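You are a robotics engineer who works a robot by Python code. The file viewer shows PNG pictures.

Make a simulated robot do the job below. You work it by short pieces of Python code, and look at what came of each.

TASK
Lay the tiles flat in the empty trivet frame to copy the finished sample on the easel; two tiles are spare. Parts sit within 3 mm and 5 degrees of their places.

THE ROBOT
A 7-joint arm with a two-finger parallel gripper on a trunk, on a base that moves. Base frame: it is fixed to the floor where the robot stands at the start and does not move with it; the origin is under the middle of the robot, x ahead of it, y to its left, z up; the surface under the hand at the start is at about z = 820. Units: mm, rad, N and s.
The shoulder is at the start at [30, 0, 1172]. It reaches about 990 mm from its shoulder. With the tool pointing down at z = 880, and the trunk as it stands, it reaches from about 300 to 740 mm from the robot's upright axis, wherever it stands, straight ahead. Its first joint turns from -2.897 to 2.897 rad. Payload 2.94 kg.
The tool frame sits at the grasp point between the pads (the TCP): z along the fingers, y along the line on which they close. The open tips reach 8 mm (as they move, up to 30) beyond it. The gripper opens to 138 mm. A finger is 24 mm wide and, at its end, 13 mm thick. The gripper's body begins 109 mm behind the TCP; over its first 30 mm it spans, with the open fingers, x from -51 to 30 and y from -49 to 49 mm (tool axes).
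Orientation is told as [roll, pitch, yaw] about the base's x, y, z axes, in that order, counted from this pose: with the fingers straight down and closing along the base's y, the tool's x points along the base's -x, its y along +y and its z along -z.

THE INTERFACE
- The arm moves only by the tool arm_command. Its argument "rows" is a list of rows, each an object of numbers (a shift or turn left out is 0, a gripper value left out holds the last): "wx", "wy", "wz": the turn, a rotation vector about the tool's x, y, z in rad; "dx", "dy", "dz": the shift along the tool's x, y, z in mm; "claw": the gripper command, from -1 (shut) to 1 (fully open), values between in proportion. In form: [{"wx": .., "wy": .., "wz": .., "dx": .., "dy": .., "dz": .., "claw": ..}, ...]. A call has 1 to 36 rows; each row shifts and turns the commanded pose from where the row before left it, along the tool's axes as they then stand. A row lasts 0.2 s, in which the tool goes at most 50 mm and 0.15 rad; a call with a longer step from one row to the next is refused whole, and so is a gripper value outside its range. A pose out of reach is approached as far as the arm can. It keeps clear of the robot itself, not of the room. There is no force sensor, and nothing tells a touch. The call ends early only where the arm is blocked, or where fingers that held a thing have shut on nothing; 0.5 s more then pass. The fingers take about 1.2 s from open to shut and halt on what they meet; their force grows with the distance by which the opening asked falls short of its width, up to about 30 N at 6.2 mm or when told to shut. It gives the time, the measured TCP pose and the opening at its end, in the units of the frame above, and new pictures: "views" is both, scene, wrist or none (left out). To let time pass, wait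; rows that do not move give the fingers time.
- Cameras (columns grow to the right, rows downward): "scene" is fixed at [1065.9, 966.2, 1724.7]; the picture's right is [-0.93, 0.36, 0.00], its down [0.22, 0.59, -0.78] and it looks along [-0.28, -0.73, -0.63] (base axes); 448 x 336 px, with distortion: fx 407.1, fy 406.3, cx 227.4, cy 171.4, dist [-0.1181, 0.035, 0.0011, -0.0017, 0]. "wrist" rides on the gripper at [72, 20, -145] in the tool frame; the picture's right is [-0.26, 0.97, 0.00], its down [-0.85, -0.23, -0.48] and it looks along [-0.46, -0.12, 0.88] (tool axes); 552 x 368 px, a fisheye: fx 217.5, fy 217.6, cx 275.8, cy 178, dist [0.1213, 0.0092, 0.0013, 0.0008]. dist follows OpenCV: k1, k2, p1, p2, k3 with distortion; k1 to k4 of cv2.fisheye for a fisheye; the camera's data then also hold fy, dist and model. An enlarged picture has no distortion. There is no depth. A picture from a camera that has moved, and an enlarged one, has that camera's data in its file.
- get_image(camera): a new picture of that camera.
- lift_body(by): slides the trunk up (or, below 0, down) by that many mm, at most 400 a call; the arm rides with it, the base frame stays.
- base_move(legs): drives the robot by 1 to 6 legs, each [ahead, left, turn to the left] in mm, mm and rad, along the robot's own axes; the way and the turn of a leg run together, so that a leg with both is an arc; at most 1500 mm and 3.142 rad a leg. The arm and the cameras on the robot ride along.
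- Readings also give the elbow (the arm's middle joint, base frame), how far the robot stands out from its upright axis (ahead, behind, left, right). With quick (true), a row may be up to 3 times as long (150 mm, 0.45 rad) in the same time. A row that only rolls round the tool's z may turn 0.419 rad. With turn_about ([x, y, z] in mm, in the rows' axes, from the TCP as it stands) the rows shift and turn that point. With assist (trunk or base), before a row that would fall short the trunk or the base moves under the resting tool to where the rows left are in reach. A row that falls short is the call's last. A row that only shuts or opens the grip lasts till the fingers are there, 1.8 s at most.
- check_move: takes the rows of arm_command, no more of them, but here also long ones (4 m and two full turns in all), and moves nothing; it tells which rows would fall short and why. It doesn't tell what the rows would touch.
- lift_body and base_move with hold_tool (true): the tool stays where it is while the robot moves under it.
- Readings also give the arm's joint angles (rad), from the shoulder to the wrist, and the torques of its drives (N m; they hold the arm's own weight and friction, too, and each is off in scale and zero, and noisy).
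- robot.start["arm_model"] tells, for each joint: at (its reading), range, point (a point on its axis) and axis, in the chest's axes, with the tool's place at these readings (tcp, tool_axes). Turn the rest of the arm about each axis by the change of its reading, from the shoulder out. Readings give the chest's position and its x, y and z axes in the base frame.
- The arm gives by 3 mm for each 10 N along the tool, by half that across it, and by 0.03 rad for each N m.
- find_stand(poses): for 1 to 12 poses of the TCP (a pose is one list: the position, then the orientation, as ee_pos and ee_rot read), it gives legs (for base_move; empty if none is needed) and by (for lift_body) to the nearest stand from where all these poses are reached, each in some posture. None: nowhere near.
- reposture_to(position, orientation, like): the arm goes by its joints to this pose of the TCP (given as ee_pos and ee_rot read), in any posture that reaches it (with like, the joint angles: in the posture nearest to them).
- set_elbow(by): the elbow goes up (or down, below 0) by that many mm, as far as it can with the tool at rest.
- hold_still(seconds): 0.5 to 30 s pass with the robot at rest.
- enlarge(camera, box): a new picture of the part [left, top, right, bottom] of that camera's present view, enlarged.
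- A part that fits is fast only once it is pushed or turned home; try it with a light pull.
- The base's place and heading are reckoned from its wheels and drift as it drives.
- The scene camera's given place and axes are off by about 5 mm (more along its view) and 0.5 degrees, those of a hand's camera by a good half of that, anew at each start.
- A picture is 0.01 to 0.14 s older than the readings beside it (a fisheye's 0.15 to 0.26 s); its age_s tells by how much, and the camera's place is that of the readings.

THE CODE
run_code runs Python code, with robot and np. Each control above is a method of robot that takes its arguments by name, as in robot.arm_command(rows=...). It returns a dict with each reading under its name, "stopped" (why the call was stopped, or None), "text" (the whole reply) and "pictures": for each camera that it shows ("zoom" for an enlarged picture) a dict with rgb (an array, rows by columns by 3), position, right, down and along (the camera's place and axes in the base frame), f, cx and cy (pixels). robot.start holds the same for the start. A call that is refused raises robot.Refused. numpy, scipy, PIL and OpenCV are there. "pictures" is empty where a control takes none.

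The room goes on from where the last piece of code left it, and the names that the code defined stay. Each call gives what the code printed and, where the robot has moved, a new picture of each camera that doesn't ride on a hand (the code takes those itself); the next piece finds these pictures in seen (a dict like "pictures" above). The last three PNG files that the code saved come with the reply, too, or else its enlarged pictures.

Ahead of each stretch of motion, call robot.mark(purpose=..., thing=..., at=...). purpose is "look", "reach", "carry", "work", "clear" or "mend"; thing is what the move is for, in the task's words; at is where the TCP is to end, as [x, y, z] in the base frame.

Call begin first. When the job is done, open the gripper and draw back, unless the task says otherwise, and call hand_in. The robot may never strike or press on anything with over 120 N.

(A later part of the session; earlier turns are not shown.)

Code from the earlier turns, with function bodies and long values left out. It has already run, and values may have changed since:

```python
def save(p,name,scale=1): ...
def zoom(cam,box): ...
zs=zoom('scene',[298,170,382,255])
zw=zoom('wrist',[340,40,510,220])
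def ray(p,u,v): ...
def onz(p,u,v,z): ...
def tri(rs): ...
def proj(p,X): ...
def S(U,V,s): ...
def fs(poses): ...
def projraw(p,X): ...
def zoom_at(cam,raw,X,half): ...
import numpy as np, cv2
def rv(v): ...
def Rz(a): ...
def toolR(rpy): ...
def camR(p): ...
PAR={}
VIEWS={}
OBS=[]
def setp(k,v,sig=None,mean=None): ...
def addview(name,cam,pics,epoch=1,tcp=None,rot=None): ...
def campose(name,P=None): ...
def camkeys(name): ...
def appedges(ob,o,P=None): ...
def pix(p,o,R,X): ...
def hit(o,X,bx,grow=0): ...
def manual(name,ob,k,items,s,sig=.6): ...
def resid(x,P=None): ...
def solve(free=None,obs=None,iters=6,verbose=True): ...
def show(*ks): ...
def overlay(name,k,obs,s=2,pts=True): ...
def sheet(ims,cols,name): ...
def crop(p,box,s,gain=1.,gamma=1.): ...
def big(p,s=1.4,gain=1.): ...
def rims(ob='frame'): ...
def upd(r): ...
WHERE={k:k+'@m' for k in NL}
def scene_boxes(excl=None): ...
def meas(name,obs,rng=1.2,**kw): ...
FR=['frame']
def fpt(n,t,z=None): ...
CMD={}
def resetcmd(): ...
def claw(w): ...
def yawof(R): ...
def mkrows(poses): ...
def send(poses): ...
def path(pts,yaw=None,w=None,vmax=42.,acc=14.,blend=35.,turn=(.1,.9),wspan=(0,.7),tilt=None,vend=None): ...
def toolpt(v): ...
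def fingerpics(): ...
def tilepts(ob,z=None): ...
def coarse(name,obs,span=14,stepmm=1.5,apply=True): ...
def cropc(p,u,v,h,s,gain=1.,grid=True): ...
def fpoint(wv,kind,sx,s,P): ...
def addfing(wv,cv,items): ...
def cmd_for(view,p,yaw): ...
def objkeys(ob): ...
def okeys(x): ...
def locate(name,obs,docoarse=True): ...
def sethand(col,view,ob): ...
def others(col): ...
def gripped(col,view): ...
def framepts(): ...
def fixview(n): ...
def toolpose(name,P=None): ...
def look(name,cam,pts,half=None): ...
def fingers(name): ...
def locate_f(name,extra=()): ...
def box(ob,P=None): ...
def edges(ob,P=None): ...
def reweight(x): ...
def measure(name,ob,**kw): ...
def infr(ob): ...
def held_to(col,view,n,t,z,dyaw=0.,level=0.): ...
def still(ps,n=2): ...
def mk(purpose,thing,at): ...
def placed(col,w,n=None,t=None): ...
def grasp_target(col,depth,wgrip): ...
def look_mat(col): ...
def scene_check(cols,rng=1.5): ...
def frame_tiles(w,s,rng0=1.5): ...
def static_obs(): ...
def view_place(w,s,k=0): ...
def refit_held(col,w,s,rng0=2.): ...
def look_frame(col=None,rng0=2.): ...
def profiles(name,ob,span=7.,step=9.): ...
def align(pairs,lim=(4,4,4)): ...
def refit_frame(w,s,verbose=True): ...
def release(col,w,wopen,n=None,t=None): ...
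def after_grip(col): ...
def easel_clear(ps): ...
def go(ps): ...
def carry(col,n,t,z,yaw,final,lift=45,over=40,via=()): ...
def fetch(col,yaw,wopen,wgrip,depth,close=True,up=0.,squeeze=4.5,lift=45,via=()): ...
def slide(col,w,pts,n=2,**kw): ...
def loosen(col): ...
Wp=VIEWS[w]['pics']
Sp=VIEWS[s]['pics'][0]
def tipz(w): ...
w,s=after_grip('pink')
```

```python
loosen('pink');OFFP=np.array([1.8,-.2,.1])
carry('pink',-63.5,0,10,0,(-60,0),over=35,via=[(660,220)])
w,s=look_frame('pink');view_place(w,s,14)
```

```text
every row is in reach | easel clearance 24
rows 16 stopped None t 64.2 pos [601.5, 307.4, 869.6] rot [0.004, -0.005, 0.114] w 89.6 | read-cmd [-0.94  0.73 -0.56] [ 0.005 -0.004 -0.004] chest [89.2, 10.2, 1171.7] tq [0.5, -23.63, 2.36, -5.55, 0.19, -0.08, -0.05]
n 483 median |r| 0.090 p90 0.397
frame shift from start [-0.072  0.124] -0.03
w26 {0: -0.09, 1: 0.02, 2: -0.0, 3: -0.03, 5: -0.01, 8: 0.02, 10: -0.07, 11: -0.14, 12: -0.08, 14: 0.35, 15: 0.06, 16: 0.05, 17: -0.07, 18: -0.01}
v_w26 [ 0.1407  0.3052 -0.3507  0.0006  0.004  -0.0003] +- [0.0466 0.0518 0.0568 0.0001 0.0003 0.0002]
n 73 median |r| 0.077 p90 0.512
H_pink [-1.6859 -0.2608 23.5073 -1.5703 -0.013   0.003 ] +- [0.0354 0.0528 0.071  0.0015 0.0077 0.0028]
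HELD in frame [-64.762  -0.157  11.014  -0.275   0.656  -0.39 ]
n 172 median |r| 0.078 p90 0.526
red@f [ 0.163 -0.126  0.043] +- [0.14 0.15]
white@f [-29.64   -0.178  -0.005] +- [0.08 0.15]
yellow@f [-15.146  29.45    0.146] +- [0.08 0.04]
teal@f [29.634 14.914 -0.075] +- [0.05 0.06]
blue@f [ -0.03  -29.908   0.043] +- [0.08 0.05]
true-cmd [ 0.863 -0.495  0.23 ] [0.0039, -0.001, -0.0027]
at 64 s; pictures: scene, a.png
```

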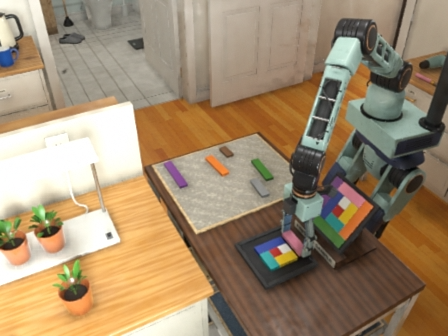

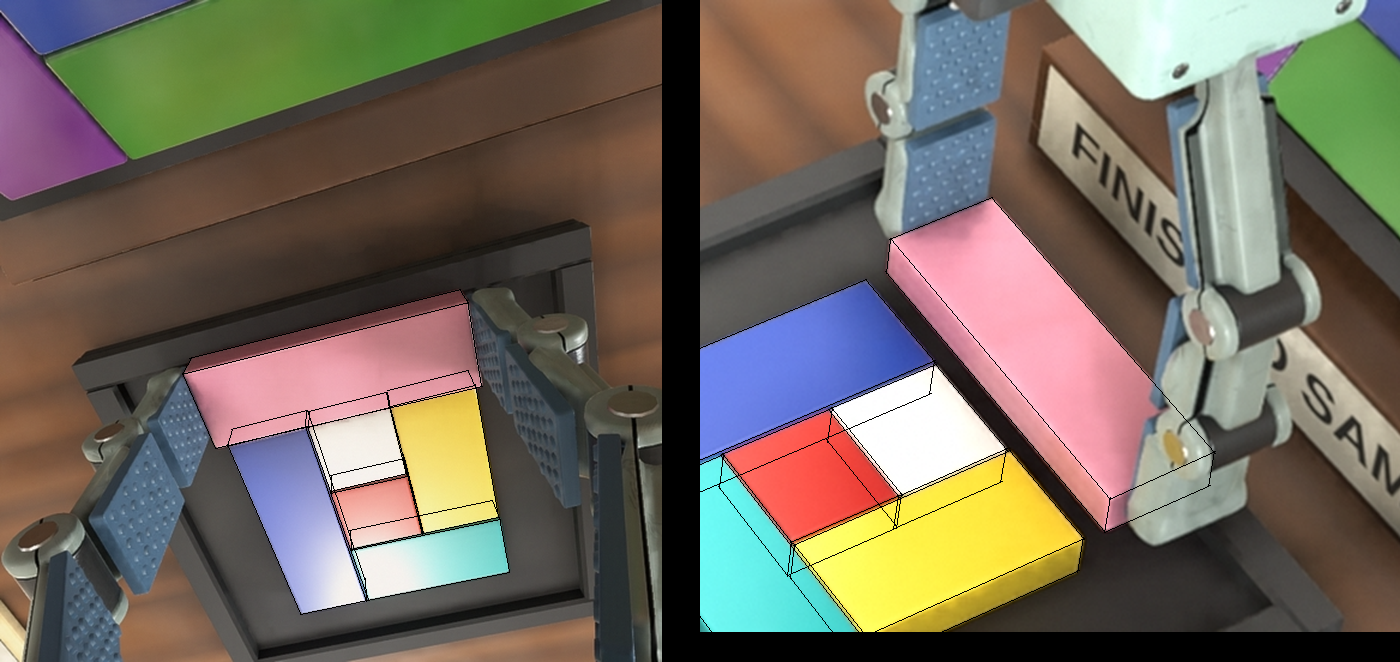

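```python
slide('pink',w,[(-62.8,0,9.2),(-60.8,0,8.3),(-60.2,0,7.2)],level=.5)
w,s=look_frame('pink');view_place(w,s,14)
```

```text
rows 5 stopped None t 65.4 pos [606.9, 307.6, 866.8] rot [-0.001, -0.01, 0.125] w 89.6 | read-cmd [0.1  0.17 0.47] [ 0.003 -0.004  0.003] chest [89.2, 10.3, 1171.6] tq [-0.08, -23.02, 1.97, -6.25, 0.12, -0.31, 0.08]
n 518 median |r| 0.081 p90 0.395
frame shift from start [-0.038  0.114] -0.01
w27 {0: -0.11, 1: 0.01, 2: -0.02, 3: -0.03, 5: 0.01, 6: 0.04, 7: 0.03, 8: 0.06, 10: 0.05, 11: -0.07, 12: -0.12, 14: 0.07, 15: 0.03, 16: 0.02, 17: -0.02, 18: 0.04}
v_w27 [-0.5415  0.189   0.3425  0.0026  0.0023  0.0004] +- [0.0422 0.0489 0.0508 0.0001 0.0002 0.0001]
n 62 median |r| 0.184 p90 0.726
H_pink [-1.7184 -0.2049 23.7451 -1.5698 -0.0087  0.0057] +- [0.0526 0.0593 0.1084 0.0022 0.008  0.0043]
HELD in frame [-59.695   0.053   7.856   0.261  -0.061  -0.342]
n 160 median |r| 0.107 p90 0.549
red@f [ 0.135 -0.115  0.015] +- [0.14 0.15]
white@f [-29.654  -0.155  -0.033] +- [0.08 0.15]
yellow@f [-14.941  29.456   0.112] +- [0.11 0.04]
teal@f [29.579 14.887 -0.119] +- [0.05 0.06]
blue@f [  0.12  -29.936   0.075] +- [0.08 0.05]
true-cmd [ 1.307 -0.484  1.119] [0.0041, -0.0036, 0.0016]
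at 65 s; pictures: scene, a.png
```

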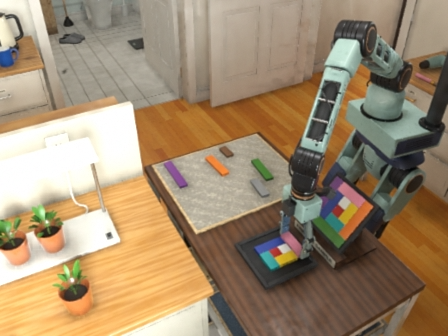

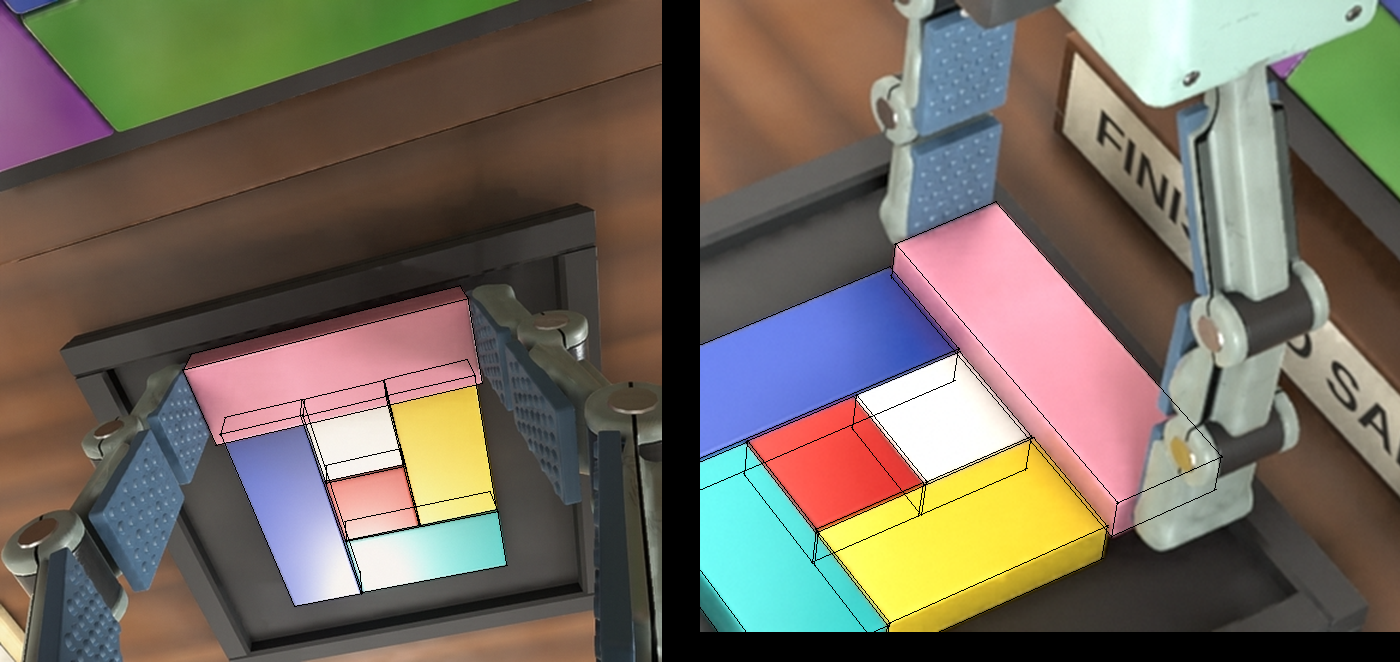

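```python
slide('pink',w,[(-60,0,5.5),(-60,0,2.5),(-60,0,.6)],dyaw=.1)
w,s=look_frame('pink');view_place(w,s,14)
```

```text
rows 5 stopped None t 66.5 pos [607.5, 308.4, 859.6] rot [-0.001, -0.011, 0.115] w 89.6 | read-cmd [0.99 1.06 0.52] [ 0.003 -0.005 -0.005] chest [89.2, 10.2, 1171.7] tq [0.43, -23.53, 2.22, -5.62, 0.14, -0.05, 0.07]
n 495 median |r| 0.098 p90 0.411
frame shift from start [-0.082  0.111] 0.01
w28 {0: -0.1, 1: 0.02, 2: -0.01, 3: -0.02, 5: -0.0, 8: 0.05, 10: 0.02, 11: -0.08, 12: -0.14, 14: 0.45, 16: 0.03, 17: -0.02, 18: 0.05}
v_w28 [ 0.7506  0.5986 -0.2834  0.0023  0.0016  0.0009] +- [0.043  0.0507 0.0541 0.0001 0.0002 0.0001]
n 37 median |r| 0.193 p90 0.561
H_pink [-1.7338 -0.2492 23.6914 -1.5646 -0.0092  0.0015] +- [0.1543 0.069  0.2154 0.0051 0.0086 0.0073]
HELD in frame [-59.461   0.255   0.163   0.054  -0.047  -0.046]
n 178 median |r| 0.123 p90 0.586
red@f [ 0.096 -0.132  0.451] +- [0.13 0.15]
white@f [-29.661  -0.151  -0.005] +- [0.08 0.15]
yellow@f [-14.664  29.531  -0.116] +- [0.09 0.04]
teal@f [29.908 14.906 -0.364] +- [0.05 0.06]
blue@f [  0.049 -29.92    0.057] +- [0.08 0.05]
true-cmd [ 1.744 -0.12   0.627] [0.0033, -0.0039, -0.004]
at 67 s; pictures: scene, a.png
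```

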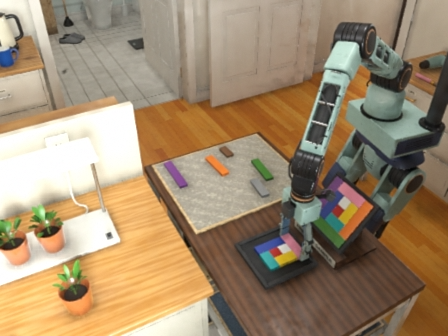

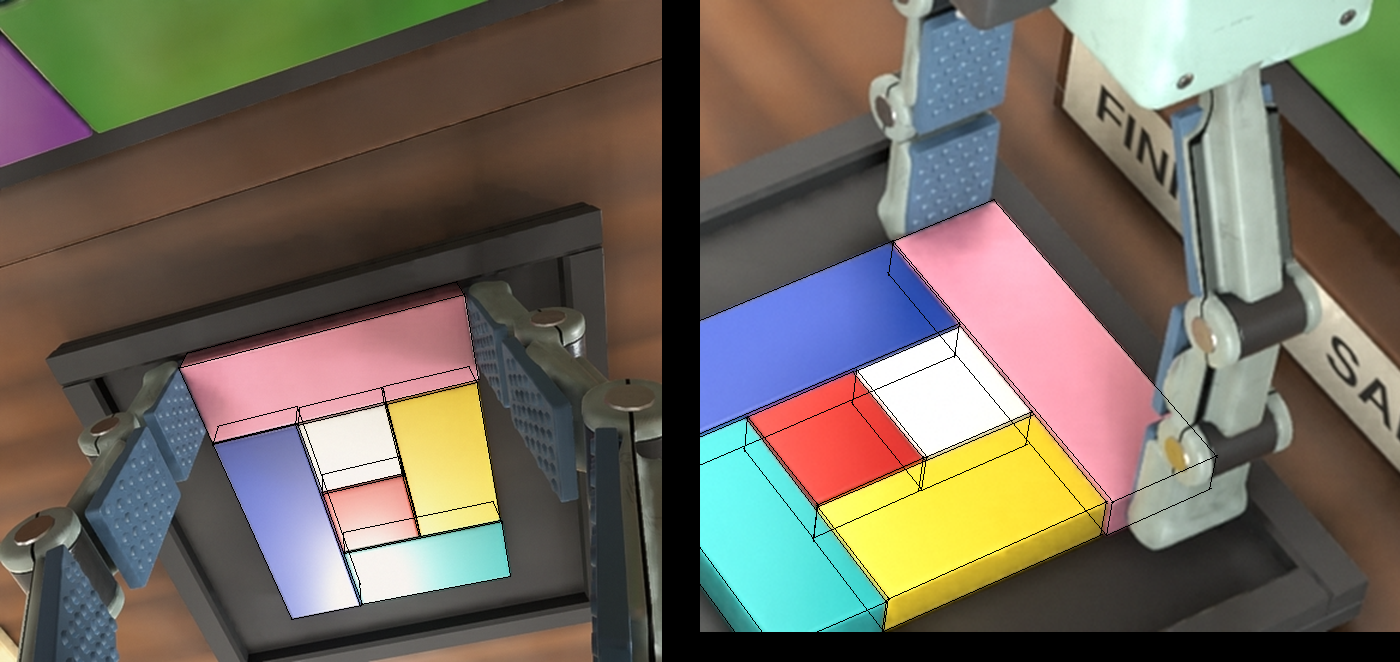

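```python
def tipz(w): return 29.55-67+np.sqrt(67**2-((w-39.5)/2)**2)
print([round(tipz(x),2) for x in(30,42,59.4,89.4,119.6,137.9)])
OFF=np.array([1.,.2,-.2])
release('pink',w,100)
fetch('orange',PAR['orange@m'][2]-np.pi/2,131,119.6,4.8,close=False,via=[(650,200)])
w,s=look_mat('orange');locate(w,others('orange')+['orange@m']);sethand('orange',w,'orange@m');print('true-cmd',toolpose(w)[0]-CMD['p'])
print('depth if closed',tipz(119.6)-(PAR['H_orange'][2]-6))
sheet([overlay(w,0,['orange@m'],1.),overlay(w,1,['orange@m'],1.),overlay(s,0,['orange@m'],1.5)],3,'a.png')
```

```text
[np.float64(29.38), np.float64(29.54), np.float64(28.81), np.float64(24.73), np.float64(16.26), np.float64(8.03)]
rows 1 stopped None t 67.5 pos [607.6, 308.4, 859.6] rot [-0.001, -0.011, 0.115] w 99.9 | read-cmd [1.09 1.06 0.52] [ 0.003 -0.005 -0.005] chest [89.2, 10.2, 1171.7] tq [0.33, -23.49, 2.09, -5.88, 0.19, -0.11, 0.01]
every row is in reach | easel clearance 29
rows 18 stopped None t 71.2 pos [684.9, -132.7, 849.6] rot [-0.001, -0.006, 0.212] w 131.0 | read-cmd [-0.62 -1.63 -1.33] [ 0.    -0.006 -0.002] chest [88.6, 10.1, 1170.9] tq [0.18, -24.14, 2.6, -5.58, 0.2, -0.14, 0.02]
n 162 median |r| 0.079 p90 0.435
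v_w29 [ 1.3784  0.9545 -0.4399 -0.0015  0.0037 -0.0017] +- [0.0223 0.0495 0.0409 0.0006 0.0004 0.0002]
H_orange [-0.0829  1.2255 16.1333  1.5743  0.0016 -0.0014] +- [0.]
true-cmd [ 1.145 -1.    -1.565]
depth if closed 6.128880704452971
at 71 s; pictures: scene
```

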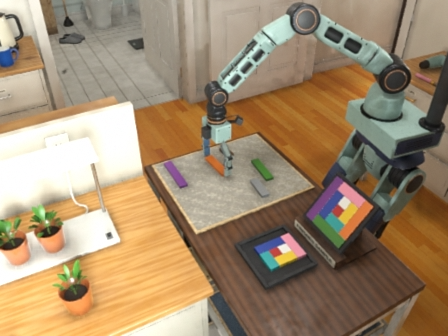

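```python
OBS[:]=[x for x in OBS if x['view']!=w]
send([(CMD['p'].copy(),CMD['R'].copy(),115.)])
w,s=after_grip('orange')
```

```text
rows 1 stopped None t 72.0 pos [685.0, -132.5, 849.9] rot [-0.001, -0.006, 0.212] w 119.6 | read-cmd [-0.52 -1.43 -1.03] [ 0.    -0.006 -0.002] chest [88.7, 10.1, 1170.9] tq [-0.15, -23.72, 1.82, -5.68, 0.13, -0.1, 0.08]
n 114 median |r| 0.062 p90 0.516
v_w30 [ 1.1886  0.9756 -0.1948 -0.0019  0.0025 -0.002 ] +- [0.0263 0.0762 0.0497 0.0007 0.0004 0.0002]
n 49 median |r| 0.093 p90 0.427
moved by grip [ 0.21  -1.146 -0.003]
H_orange [-0.0484 -0.1889 16.6854  1.5716  0.0029 -0.0013] +- [0.]
true-cmd [ 1.072 -0.76  -1.015]
frame shift from start [-0.08   0.116] -0.0
s31 {0: -0.02, 1: 0.04, 2: 0.04, 3: 0.18, 5: 0.02, 9: -0.1, 10: 0.26, 11: -0.11, 12: -0.15, 13: -0.08, 15: -0.0, 19: -0.05}
n 142 median |r| 0.045 p90 0.463
red@f [ 0.203 -0.153  0.047] +- [0.14 0.15]
white@f [-29.554  -0.194   0.051] +- [0.14 0.15]
yellow@f [-15.311  29.468   0.272] +- [0.69 0.11]
teal@f [30.041 14.959 -0.36 ] +- [0.06 0.1 ]
blue@f [  0.235 -29.808   0.076] +- [0.09 0.1 ]
pink@f [-59.422   0.369  -0.258] +- [0.09 0.1 ]
at 72 s; pictures: scene, a.png
```

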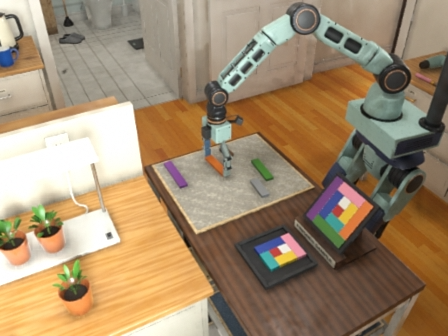

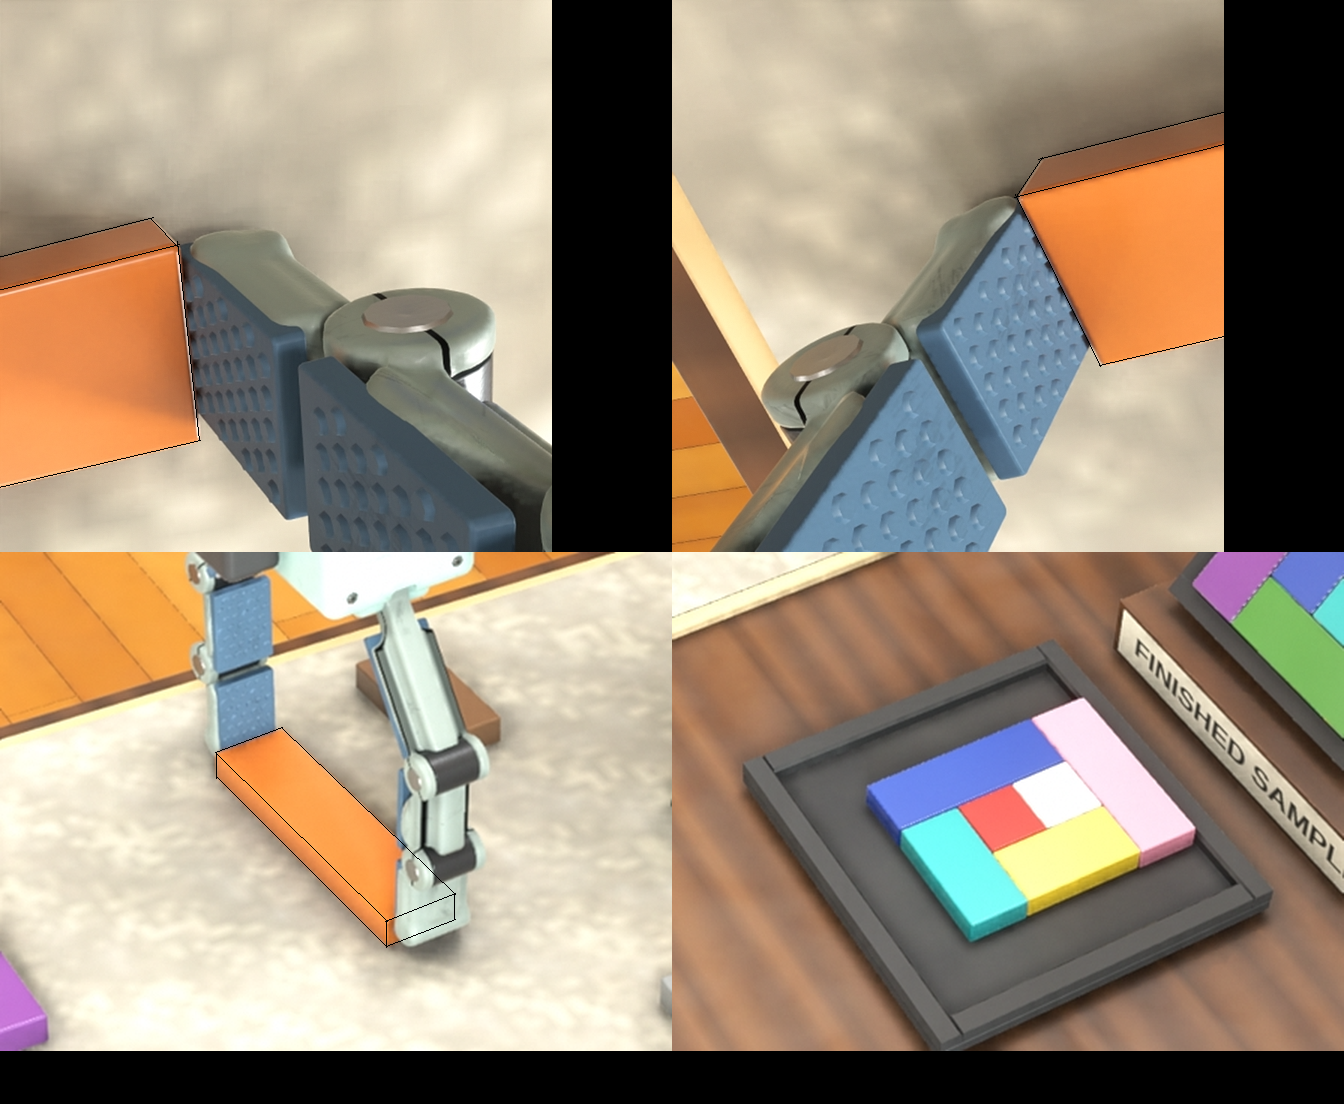

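```python
Wp=VIEWS[w]['pics'];addfing(w,w,[(Wp[0],(407,311),0,1,1,.3),(Wp[1],(154,355),0,1,-1,.3)])
solve(['g_'+w],verbose=False);show('g_'+w);print(tipz(119.6))
def vray(name,p,u,v):
    o,R=campose(name);d=R@np.array([(u-p['cx'])/p['f'],(v-p['cy'])/p['f'],1]);return o,d/np.linalg.norm(d)
def tofr(X): q=PAR['frame'];return (X-[q[0],q[1],0])@Rz(q[2])
o,d=vray('w4',VIEWS['w4']['pics'][1],228,90);print('label foot',tofr(o+d*(824.5-o[2])/d[2]))
for aa,bb in [((352,487),(418,45)),((846,289),(707,285)),((227,643),(178,349))]:
    X,e=tri([vray('w0',zw,*S(*aa,2)),vray('s0',zs,*S(*bb,2))]);print(tofr(X),np.round(e,1))
loosen('orange');OFFP=np.array([1.5,-.3,.4])
carry('orange',-14,63.5,10,np.pi/2,(-15,60),over=38)
w,s=look_frame('orange');view_place(w,s,14)
```

```text
g_w30 [119.5215  16.6937] +- [0.2339 0.3651]
16.26217273579612
label foot [-118.134  -74.698  824.5  ]
[-235.412  -56.823  990.936] [0.1 0.1]
[-237.879   92.17   990.994] [0.5 0.5]
[-140.952  -54.576  875.28 ] [0.2 0.2]
every row is in reach | easel clearance 14
rows 21 stopped None t 76.3 pos [647.0, 376.3, 860.7] rot [-0.008, -0.004, 1.689] w 119.6 | read-cmd [ 0.92  0.61 -1.46] [ 0.005 -0.007 -0.002] chest [88.8, 10.2, 1170.8] tq [0.51, -26.05, 4.57, -6.38, 0.25, 0.05, 0.03]
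n 277 median |r| 0.082 p90 0.230
frame shift from start [-0.053  0.015] 0.04
w32 {0: -0.12, 1: -0.03, 2: -0.01, 3: -0.08, 5: 0.19, 6: 0.14, 10: -0.22, 11: -0.12, 15: -0.03, 16: 0.08, 17: 0.07, 18: 0.01}
v_w32 [-0.1904 -0.4605 -0.4447  0.002  -0.0049  0.001 ] +- [0.1008 0.1119 0.1147 0.0012 0.0015 0.0009]
n 97 median |r| 0.065 p90 0.747
H_orange [-0.1787 -0.2634 16.9249  1.5728  0.0001 -0.0029] +- [0.0279 0.0604 0.0524 0.0009 0.0068 0.0017]
HELD in frame [-14.503  63.8     8.668   0.135  -0.507  -0.284]
n 92 median |r| 0.104 p90 0.405
red@f [ 0.176 -0.052  0.004] +- [0.14 0.15]
white@f [-29.581  -0.071   0.008] +- [0.14 0.15]
yellow@f [-14.953  29.142  -0.195] +- [2.98 0.36]
teal@f [29.732 14.494 -0.049] +- [0.05 0.07]
blue@f [  0.091 -29.89   -0.096] +- [0.07 0.08]
pink@f [-59.362   0.041  -0.141] +- [0.05 0.06]
true-cmd [ 0.712 -0.424 -0.698] [0.0064, -0.0111, 0.0019]
Traceback (most recent call last):
  File "code46", line 12, in <module>
    w,s=look_frame('orange');view_place(w,s,14)
                             ~~~~~~~~~~^^^^^^^^
  File "code27", line 11, in view_place
    sheet([overlay(w,k,obs,1.2,pts=False),overlay(s,0,obs,1.9,pts=False).crop((60,0,760,632))],2,'a.png')
           ~~~~~~~^^^^^^^^^^^^^^^^^^^^^^^
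IndexError: list index out of range
at 76 s; pictures: scene, 804_zoom.png, 805_zoom.png, 806_zoom.png
```

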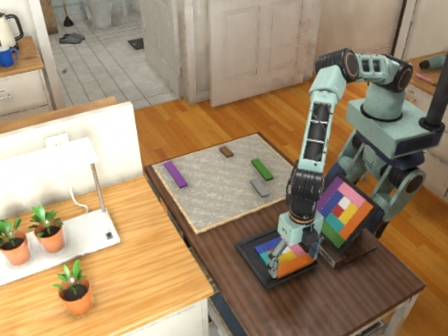

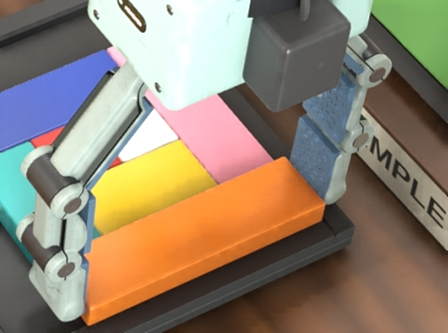

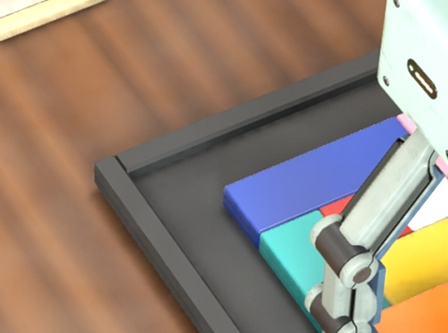

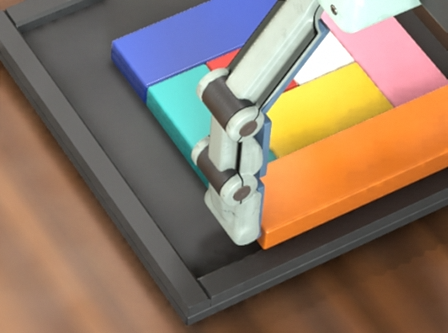

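```python
def view_place(w,s,k=None):
    obs=[o for o in WHERE.values() if '@m' not in o];P=VIEWS[w]['pics'];k=min(range(min(15,len(P))),key=lambda i:P[i]['f'])
    sheet([overlay(w,k,obs[:0]+[o for o in obs if '@h' in o],1.4,pts=False),overlay(s,0,[o for o in obs if '@h' in o],1.9,pts=False)],2,'a.png')
def joint(col,w,s):
    obs=[o for o in WHERE.values() if '@f' in o]
    for rep in range(2):
        meas(w,[FR[0]],rng=.6);meas(w,obs+[WHERE[col]],rng=.7)
        solve([FR[0],'v_'+w,'H_'+col]+obs,obs=[x for x in OBS if x['view'] in(w,s)],iters=3)
    show('v_'+w,'H_'+col);print('HELD',infr(WHERE[col]))
    for o in obs: print(o,infr(o)[[0,1,3]],end='; ')
    for x in OBS:
        if x['ob']==FR[0] and x['view']==w: r_=resid(x);print(x['view'],{int(i):round(float(np.median(r_[x['I']==i])),2) for i in np.unique(x['I'])})
joint('orange',w,s);view_place(w,s)
sheet([overlay(w,k,[FR[0],WHERE['orange']],.9) for k in range(1,10)],3,'b.png')
```

```text
n 467 median |r| 0.075 p90 0.345
n 467 median |r| 0.074 p90 0.329
v_w32 [-0.1368 -0.3588 -0.4153  0.0011 -0.0039  0.0009] +- [0.0813 0.0765 0.077  0.0009 0.0011 0.0007]
H_orange [-0.1539 -0.2473 16.8776  1.5726  0.     -0.0025] +- [0.0472 0.0622 0.0932 0.001  0.0069 0.002 ]
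HELD [-14.48   63.833   8.744   0.115  -0.471  -0.244]
red@f [ 0.161 -0.078 -0.003]; white@f [-29.597  -0.093   0.002]; yellow@f [-14.966  29.212  -0.228]; teal@f [29.757 14.539 -0.058]; blue@f [  0.115 -29.882  -0.063]; pink@f [-59.37    0.11   -0.161]; w32 {0: -0.11, 1: -0.02, 2: -0.0, 3: -0.07, 5: 0.2, 6: 0.19, 10: -0.19, 11: -0.11, 12: -0.24, 15: -0.03, 16: 0.08, 17: 0.06, 18: 0.01}
at 76 s; pictures: a.png, b.png
```

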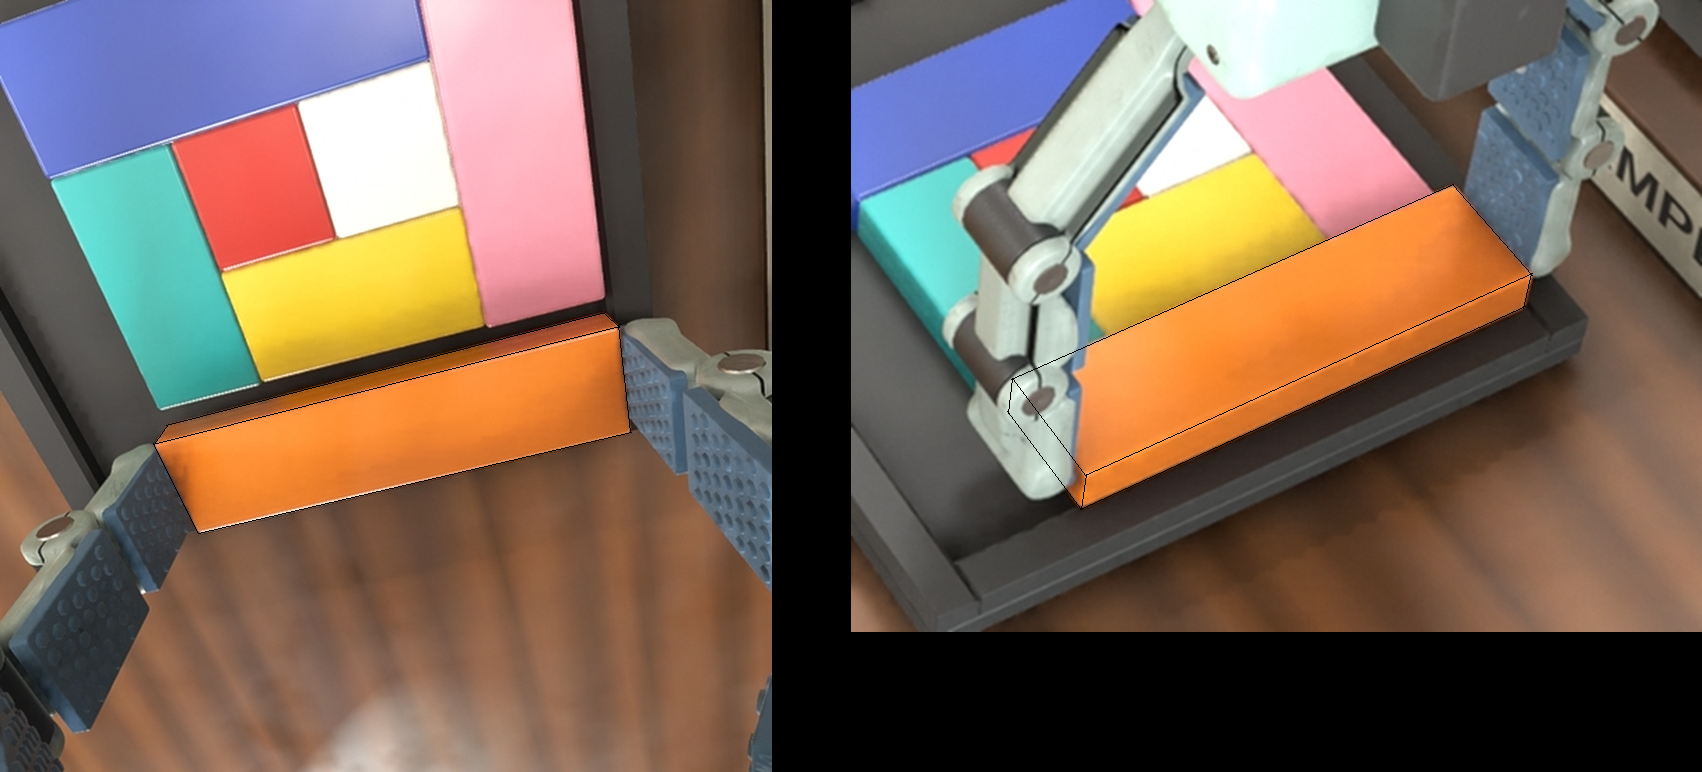

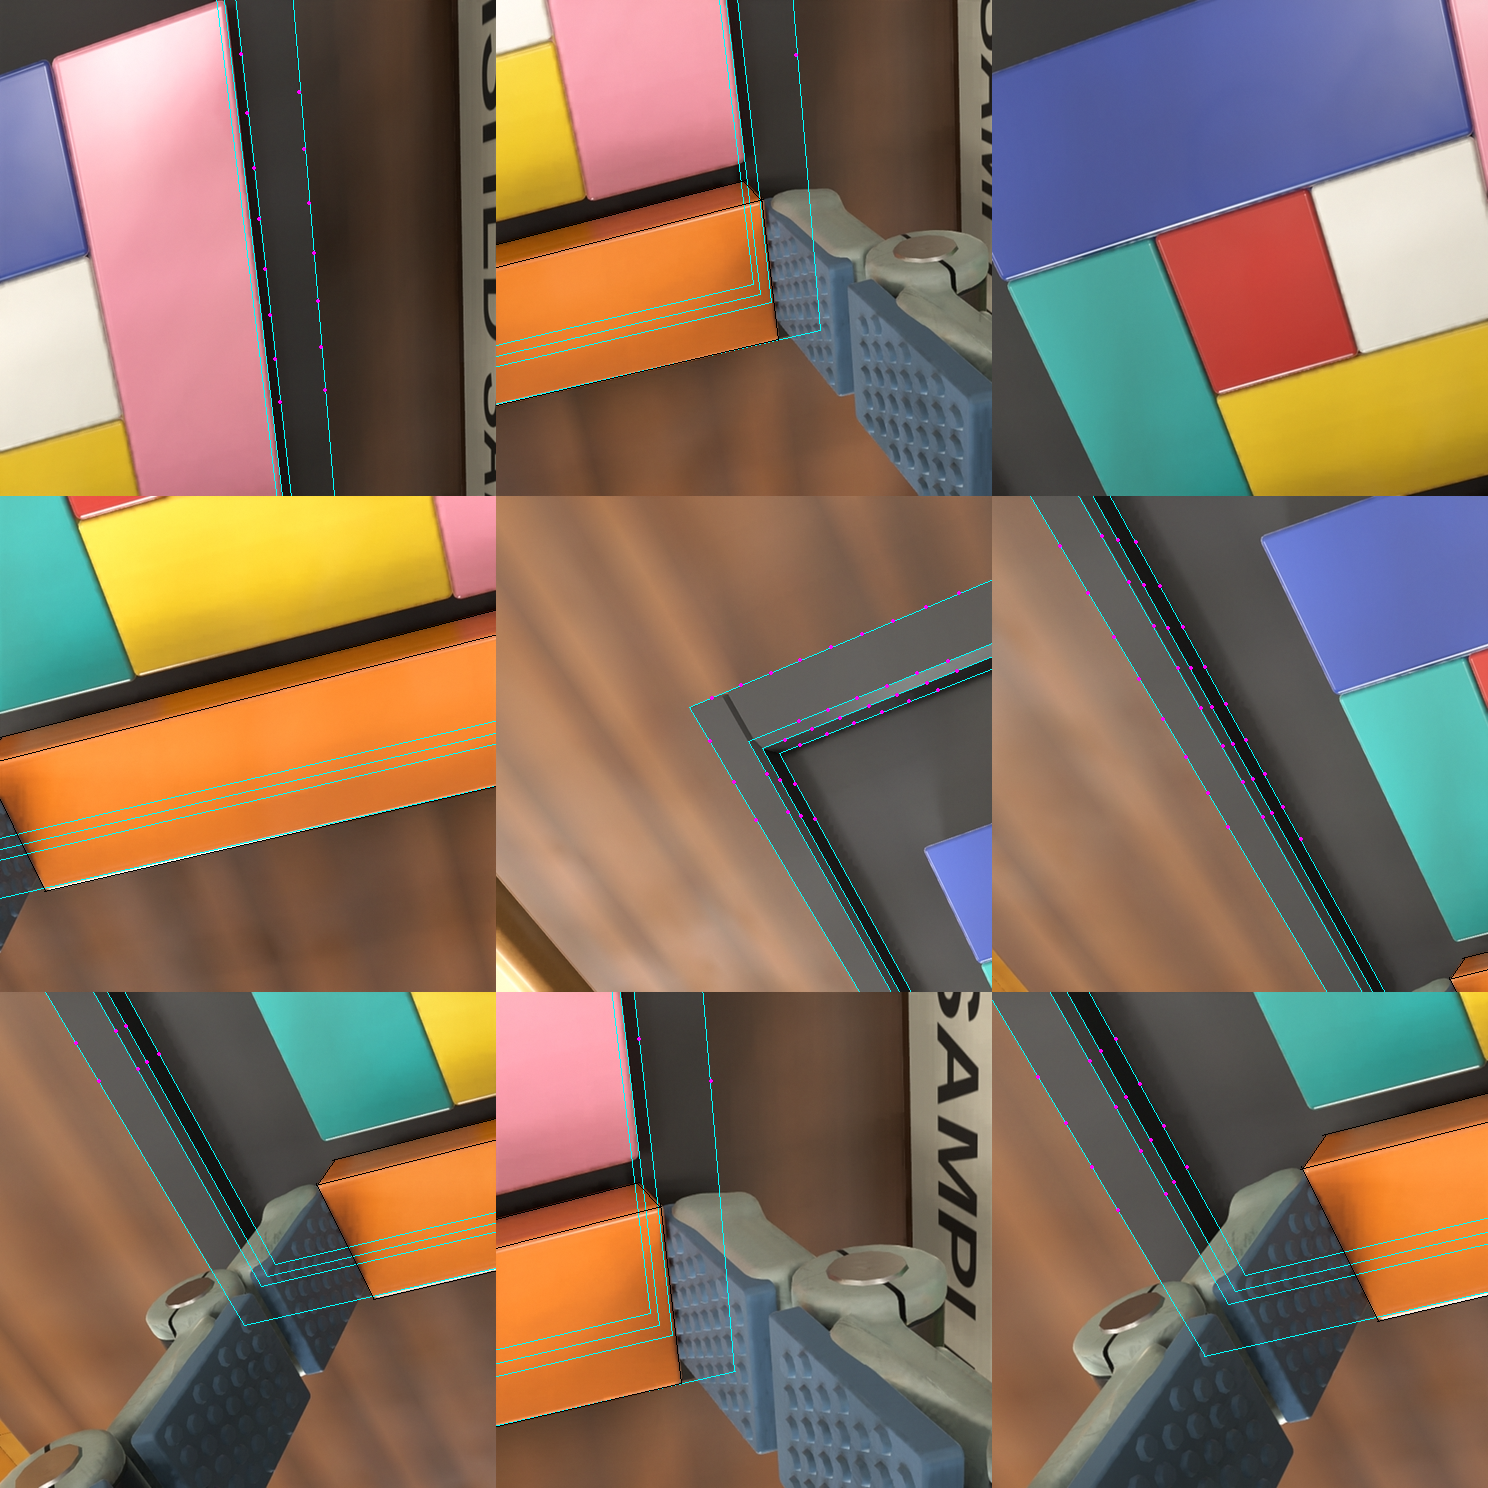

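```python
slide('orange',w,[(-14.6,62,8.5),(-14.7,60.6,8.2),(-14.7,60.1,7.4)],level=.8)
w,s=look_frame('orange');joint('orange',w,s);view_place(w,s)
```

```text
rows 5 stopped None t 77.4 pos [646.3, 371.1, 859.4] rot [0.004, -0.002, 1.689] w 119.6 | read-cmd [-0.12 -0.93 -1.42] [ 0.006 -0.002  0.001] chest [88.7, 10.2, 1170.8] tq [0.32, -26.24, 4.69, -6.37, 0.12, -0.07, 0.01]
n 264 median |r| 0.054 p90 0.189
frame shift from start [-0.052  0.005] 0.05
w33 {0: -0.06, 1: 0.05, 2: 0.06, 3: 0.0, 5: 0.01, 8: -0.31, 10: -0.04, 11: -0.0, 12: 0.09, 15: -0.05, 16: 0.03, 17: 0.03, 18: -0.01}
v_w33 [-1.2079  0.1918 -0.6834  0.0018  0.      0.002 ] +- [0.0976 0.1129 0.1087 0.0012 0.0014 0.0009]
n 81 median |r| 0.163 p90 0.599
H_orange [-0.1394 -0.3046 16.7617  1.572   0.005  -0.003 ] +- [0.0359 0.0651 0.057  0.0011 0.0073 0.0017]
HELD in frame [-14.282  59.677   7.43    0.      0.388   0.25 ]
n 75 median |r| 0.044 p90 0.329
red@f [ 0.175 -0.042 -0.004] +- [0.14 0.15]
white@f [-29.582  -0.057   0.001] +- [0.14 0.15]
yellow@f [-15.226  29.146   0.1  ] +- [0.28 0.06]
teal@f [29.855 14.733 -0.152] +- [0.05 0.07]
blue@f [  0.146 -29.778  -0.058] +- [0.07 0.11]
pink@f [-59.457  -0.426  -0.079] +- [0.05 0.07]
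true-cmd [ 1.295 -0.703 -0.752] [0.0044, -0.0023, 0.0024]
n 427 median |r| 0.055 p90 0.289
n 419 median |r| 0.054 p90 0.272
v_w33 [-1.1049  0.127  -0.5467  0.0022  0.0021  0.0024] +- [0.0821 0.0875 0.0822 0.001  0.0012 0.0008]
H_orange [-0.2112 -0.2913 16.8762  1.5712  0.0054 -0.0016] +- [0.0647 0.0651 0.0995 0.0012 0.0073 0.002 ]
HELD [-14.248  59.678   7.452  -0.02    0.416   0.233]
red@f [ 0.164 -0.047 -0.002]; white@f [-29.593  -0.063   0.003]; yellow@f [-15.24   29.122   0.09 ]; teal@f [29.906 14.702 -0.167]; blue@f [  0.191 -29.807  -0.07 ]; pink@f [-59.439  -0.445  -0.042]; w33 {0: -0.07, 1: 0.02, 2: 0.05, 3: -0.0, 5: 0.02, 8: -0.3, 10: -0.04, 11: -0.01, 12: 0.13, 15: -0.05, 16: 0.03, 17: 0.02, 18: -0.01}
at 77 s; pictures: scene, a.png
```

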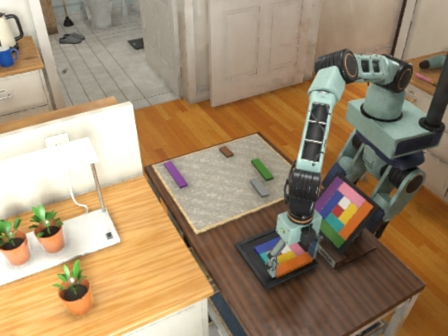

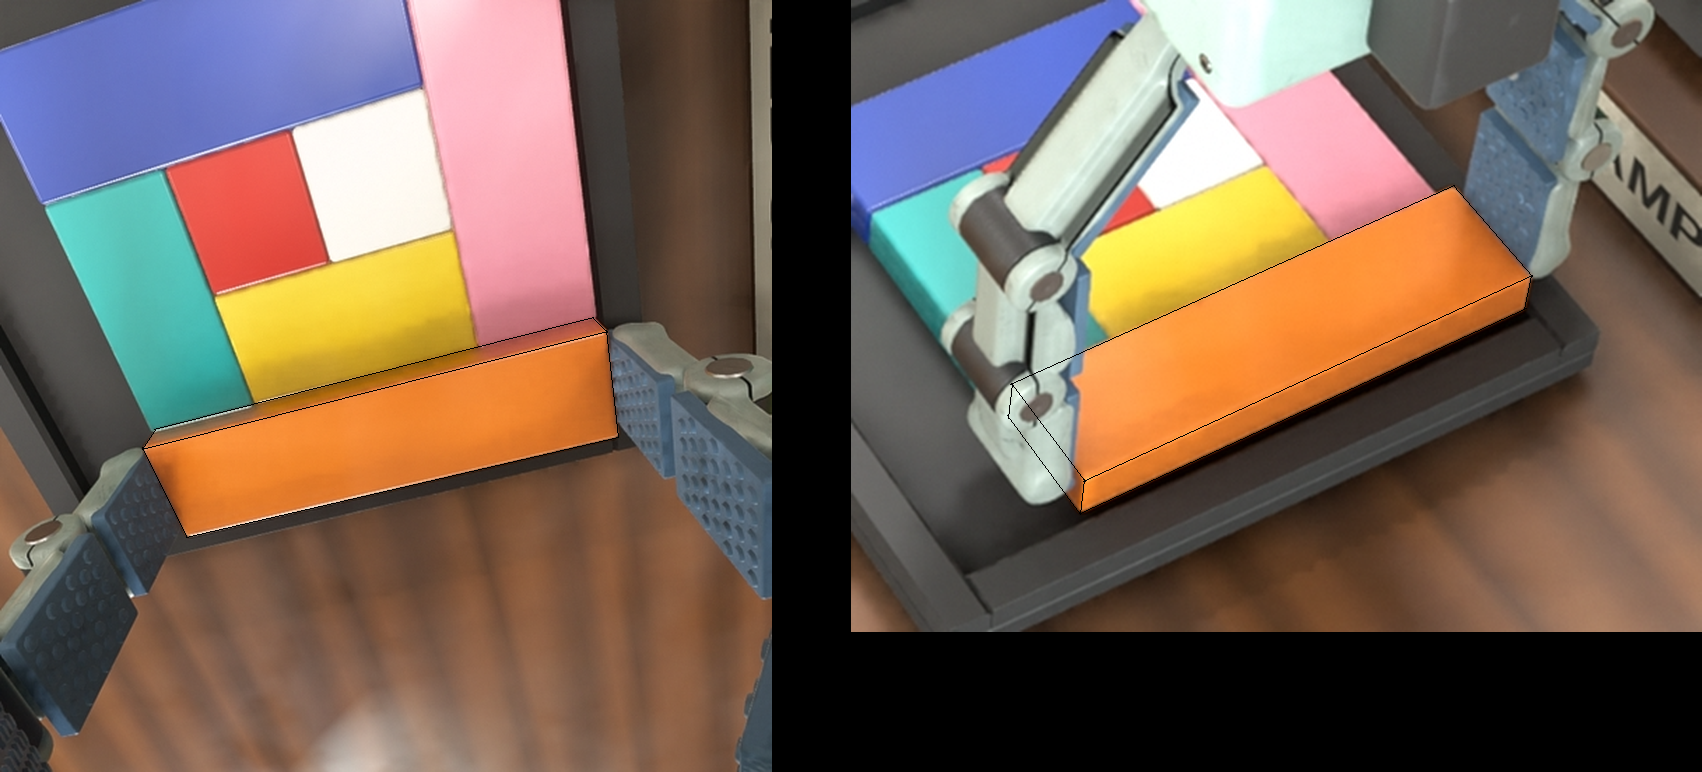

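```python
slide('orange',w,[(-14.5,59.9,5.5),(-14.7,60,2.8),(-14.7,60,1.)])
w,s=look_frame('orange');view_place(w,s)
```

```text
rows 5 stopped None t 78.5 pos [647.0, 372.0, 853.7] rot [0.006, 0.0, 1.69] w 119.6 | read-cmd [ 1.07 -0.3  -0.66] [ 0.004 -0.     0.001] chest [88.7, 10.1, 1170.8] tq [0.81, -25.58, 4.56, -6.08, 0.21, -0.1, 0.08]
n 276 median |r| 0.057 p90 0.249
frame shift from start [-0.064  0.011] 0.04
w34 {0: -0.07, 1: 0.01, 2: 0.02, 3: -0.03, 5: -0.21, 6: 0.28, 8: 0.61, 10: -0.1, 11: -0.04, 15: -0.03, 16: 0.05, 17: 0.03, 18: -0.01}
v_w34 [-0.8862 -1.5527  0.8734  0.0043 -0.0019  0.0019] +- [0.0943 0.1098 0.1148 0.0012 0.0015 0.0009]
n 65 median |r| 0.257 p90 0.484
H_orange [ 0.0905  0.2441 16.431   1.5649  0.0059  0.0097] +- [0.052  0.0815 0.0715 0.0016 0.0079 0.0025]
HELD in frame [-14.767  59.381   1.658  -0.276  -0.312   0.175]
n 94 median |r| 0.053 p90 0.410
red@f [ 0.187 -0.048 -0.001] +- [0.14 0.15]
white@f [-29.57   -0.065   0.003] +- [0.14 0.15]
yellow@f [-14.466  29.187  -0.149] +- [0.06 0.05]
teal@f [29.792 14.658 -0.07 ] +- [0.05 0.07]
blue@f [  0.154 -29.807  -0.158] +- [0.07 0.1 ]
pink@f [-59.418  -0.777   0.068] +- [0.05 0.07]
true-cmd [ 1.854 -1.055 -0.405] [0.0066, -0.0016, 0.0043]
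at 79 s; pictures: scene, a.png
```

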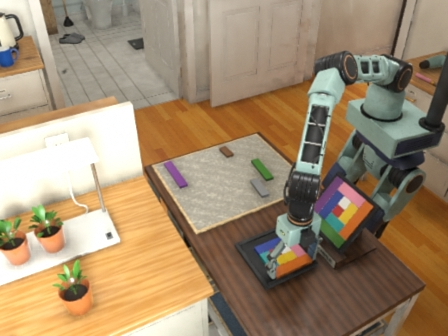

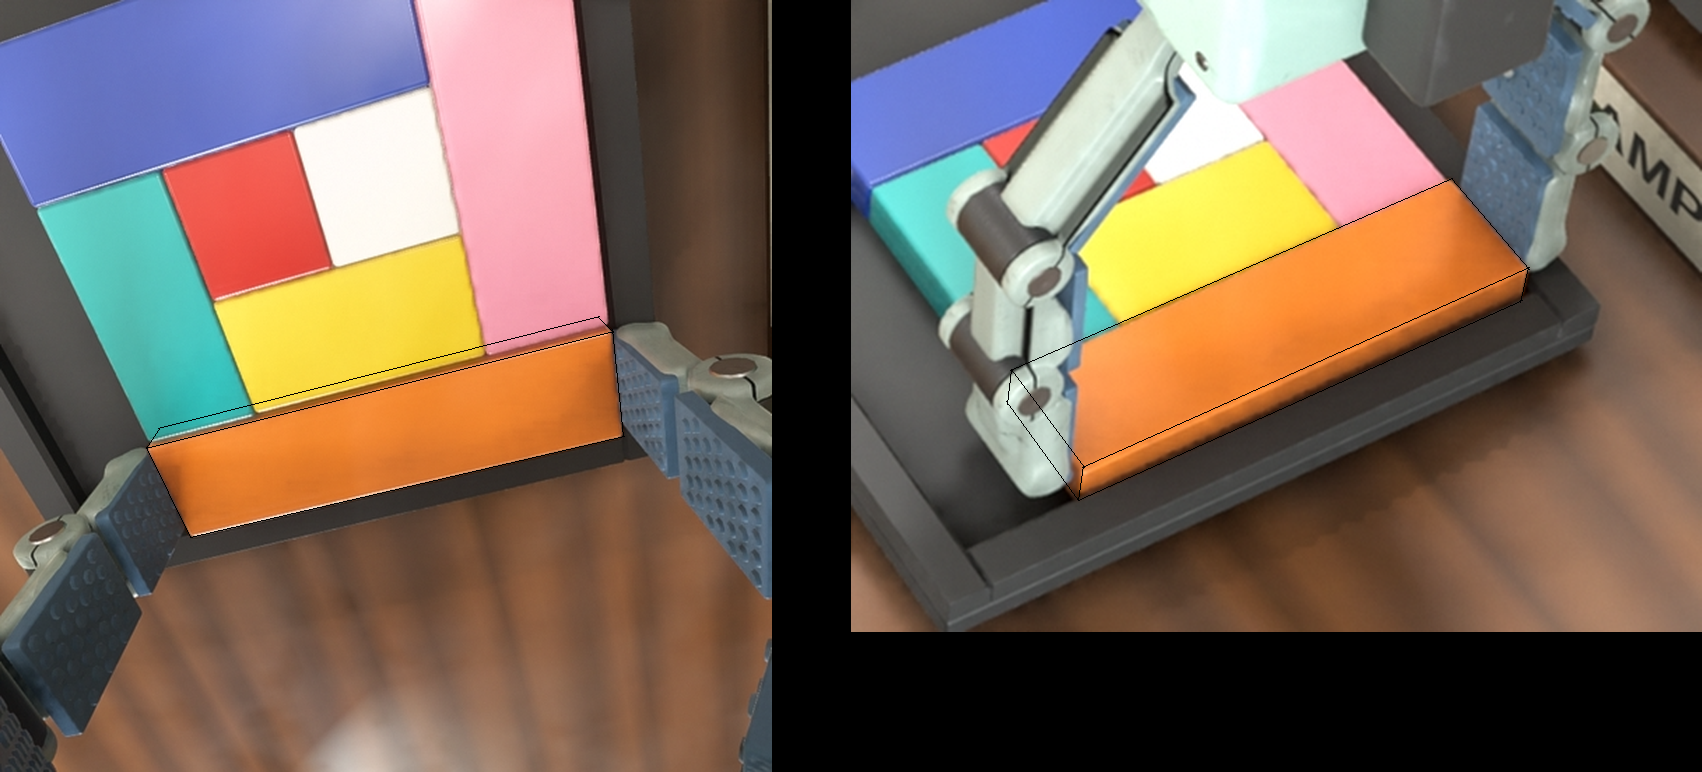

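```python
def tipz(w): return 29.55-67+np.sqrt(67**2-((w-39.5)/2)**2)+(.3 if w>110 else 0)
def go(ps):
    txt=robot.check_move(rows=mkrows(ps))['text'];c=easel_clear(ps);print(txt,'| easel clearance %.0f'%c);assert 'every row' in txt and c>6
    return send(ps)
release('orange',w,128)
OFF=np.array([.8,0,-.5])
fetch('green',PAR['green@m'][2]-np.pi/2,132,119.6,5.2,close=False,via=[(680,200)])
w,s=look_mat('green');locate(w,others('green')+['green@m']);sethand('green',w,'green@m');print('true-cmd',toolpose(w)[0]-CMD['p'])
dep=tipz(119.6)-(PAR['H_green'][2]-6);print('depth if closed',dep)
if 4.5<dep<6.6 and abs(PAR['H_green'][0])<2.3:
    OBS[:]=[x for x in OBS if x['view']!=w]
    send([(CMD['p'].copy(),CMD['R'].copy(),115.)])
    w,s=after_grip('green')
```

```text
rows 1 stopped None t 79.1 pos [646.9, 372.1, 853.6] rot [0.006, 0.0, 1.69] w 127.9 | read-cmd [ 0.97 -0.2  -0.76] [ 0.004 -0.     0.001] chest [88.7, 10.1, 1170.8] tq [-0.02, -25.84, 4.87, -5.69, 0.19, -0.11, 0.08]
every row is in reach | easel clearance 11
rows 25 stopped None t 84.2 pos [543.3, -52.5, 850.2] rot [-0.003, -0.001, 0.046] w 132.0 | read-cmd [ 0.62  0.09 -0.93] [-0.003 -0.001 -0.004] chest [88.7, 10.1, 1171.3] tq [-0.04, -18.88, 1.37, -3.95, 0.24, -0.11, 0.07]
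n 81 median |r| 0.113 p90 0.611
v_w35 [-0.1375 -0.01   -1.0803 -0.0023  0.0033 -0.0018] +- [0.0528 0.0697 0.114  0.0011 0.0014 0.0008]
H_green [ 0.3849  0.5272 17.3861  1.5763 -0.0015 -0.0052] +- [0.]
true-cmd [ 1.23  -0.417 -0.512]
depth if closed 5.176034182831209
rows 1 stopped None t 85.4 pos [543.3, -52.3, 850.4] rot [-0.003, -0.001, 0.046] w 119.4 | read-cmd [ 0.62  0.29 -0.73] [-0.003 -0.001 -0.004] chest [88.7, 10.1, 1171.3] tq [0.91, -18.27, 1.74, -3.77, 0.29, 0.05, 0.0]
n 14 median |r| 0.139 p90 0.250
v_w36 [ 0.9403 -3.117  -1.9518  0.0008 -0.0023  0.0096] +- [0.2907 0.2595 0.632  0.0037 0.0039 0.0026]
n 49 median |r| 0.238 p90 0.592
moved by grip [ 0.784 -3.481  0.007]
H_green [ 0.8488 -0.0514 16.7819  1.5723  0.0051 -0.0026] +- [0.]
true-cmd [ 2.34  -3.344 -1.114]
frame shift from start [-0.102  0.119] 0.01
s37 {0: -0.03, 1: 0.03, 2: 0.03, 3: 0.22, 5: 0.03, 9: -0.11, 10: 0.24, 11: -0.05, 12: -0.07, 13: -0.01, 15: -0.03, 19: -0.06}
n 148 median |r| 0.042 p90 0.411
red@f [ 0.232 -0.135  0.043] +- [0.14 0.15]
white@f [-29.529  -0.191   0.041] +- [0.14 0.15]
yellow@f [-14.683  29.361   0.636] +- [0.16 0.13]
teal@f [30.073 15.048 -0.365] +- [0.06 0.14]
blue@f [  0.272 -29.775   0.055] +- [0.09 0.1 ]
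pink@f [-59.409  -0.063  -0.139] +- [0.09 0.15]
orange@f [-14.145  59.828  -0.256] +- [0.1  0.07]
at 85 s; pictures: scene, a.png
```

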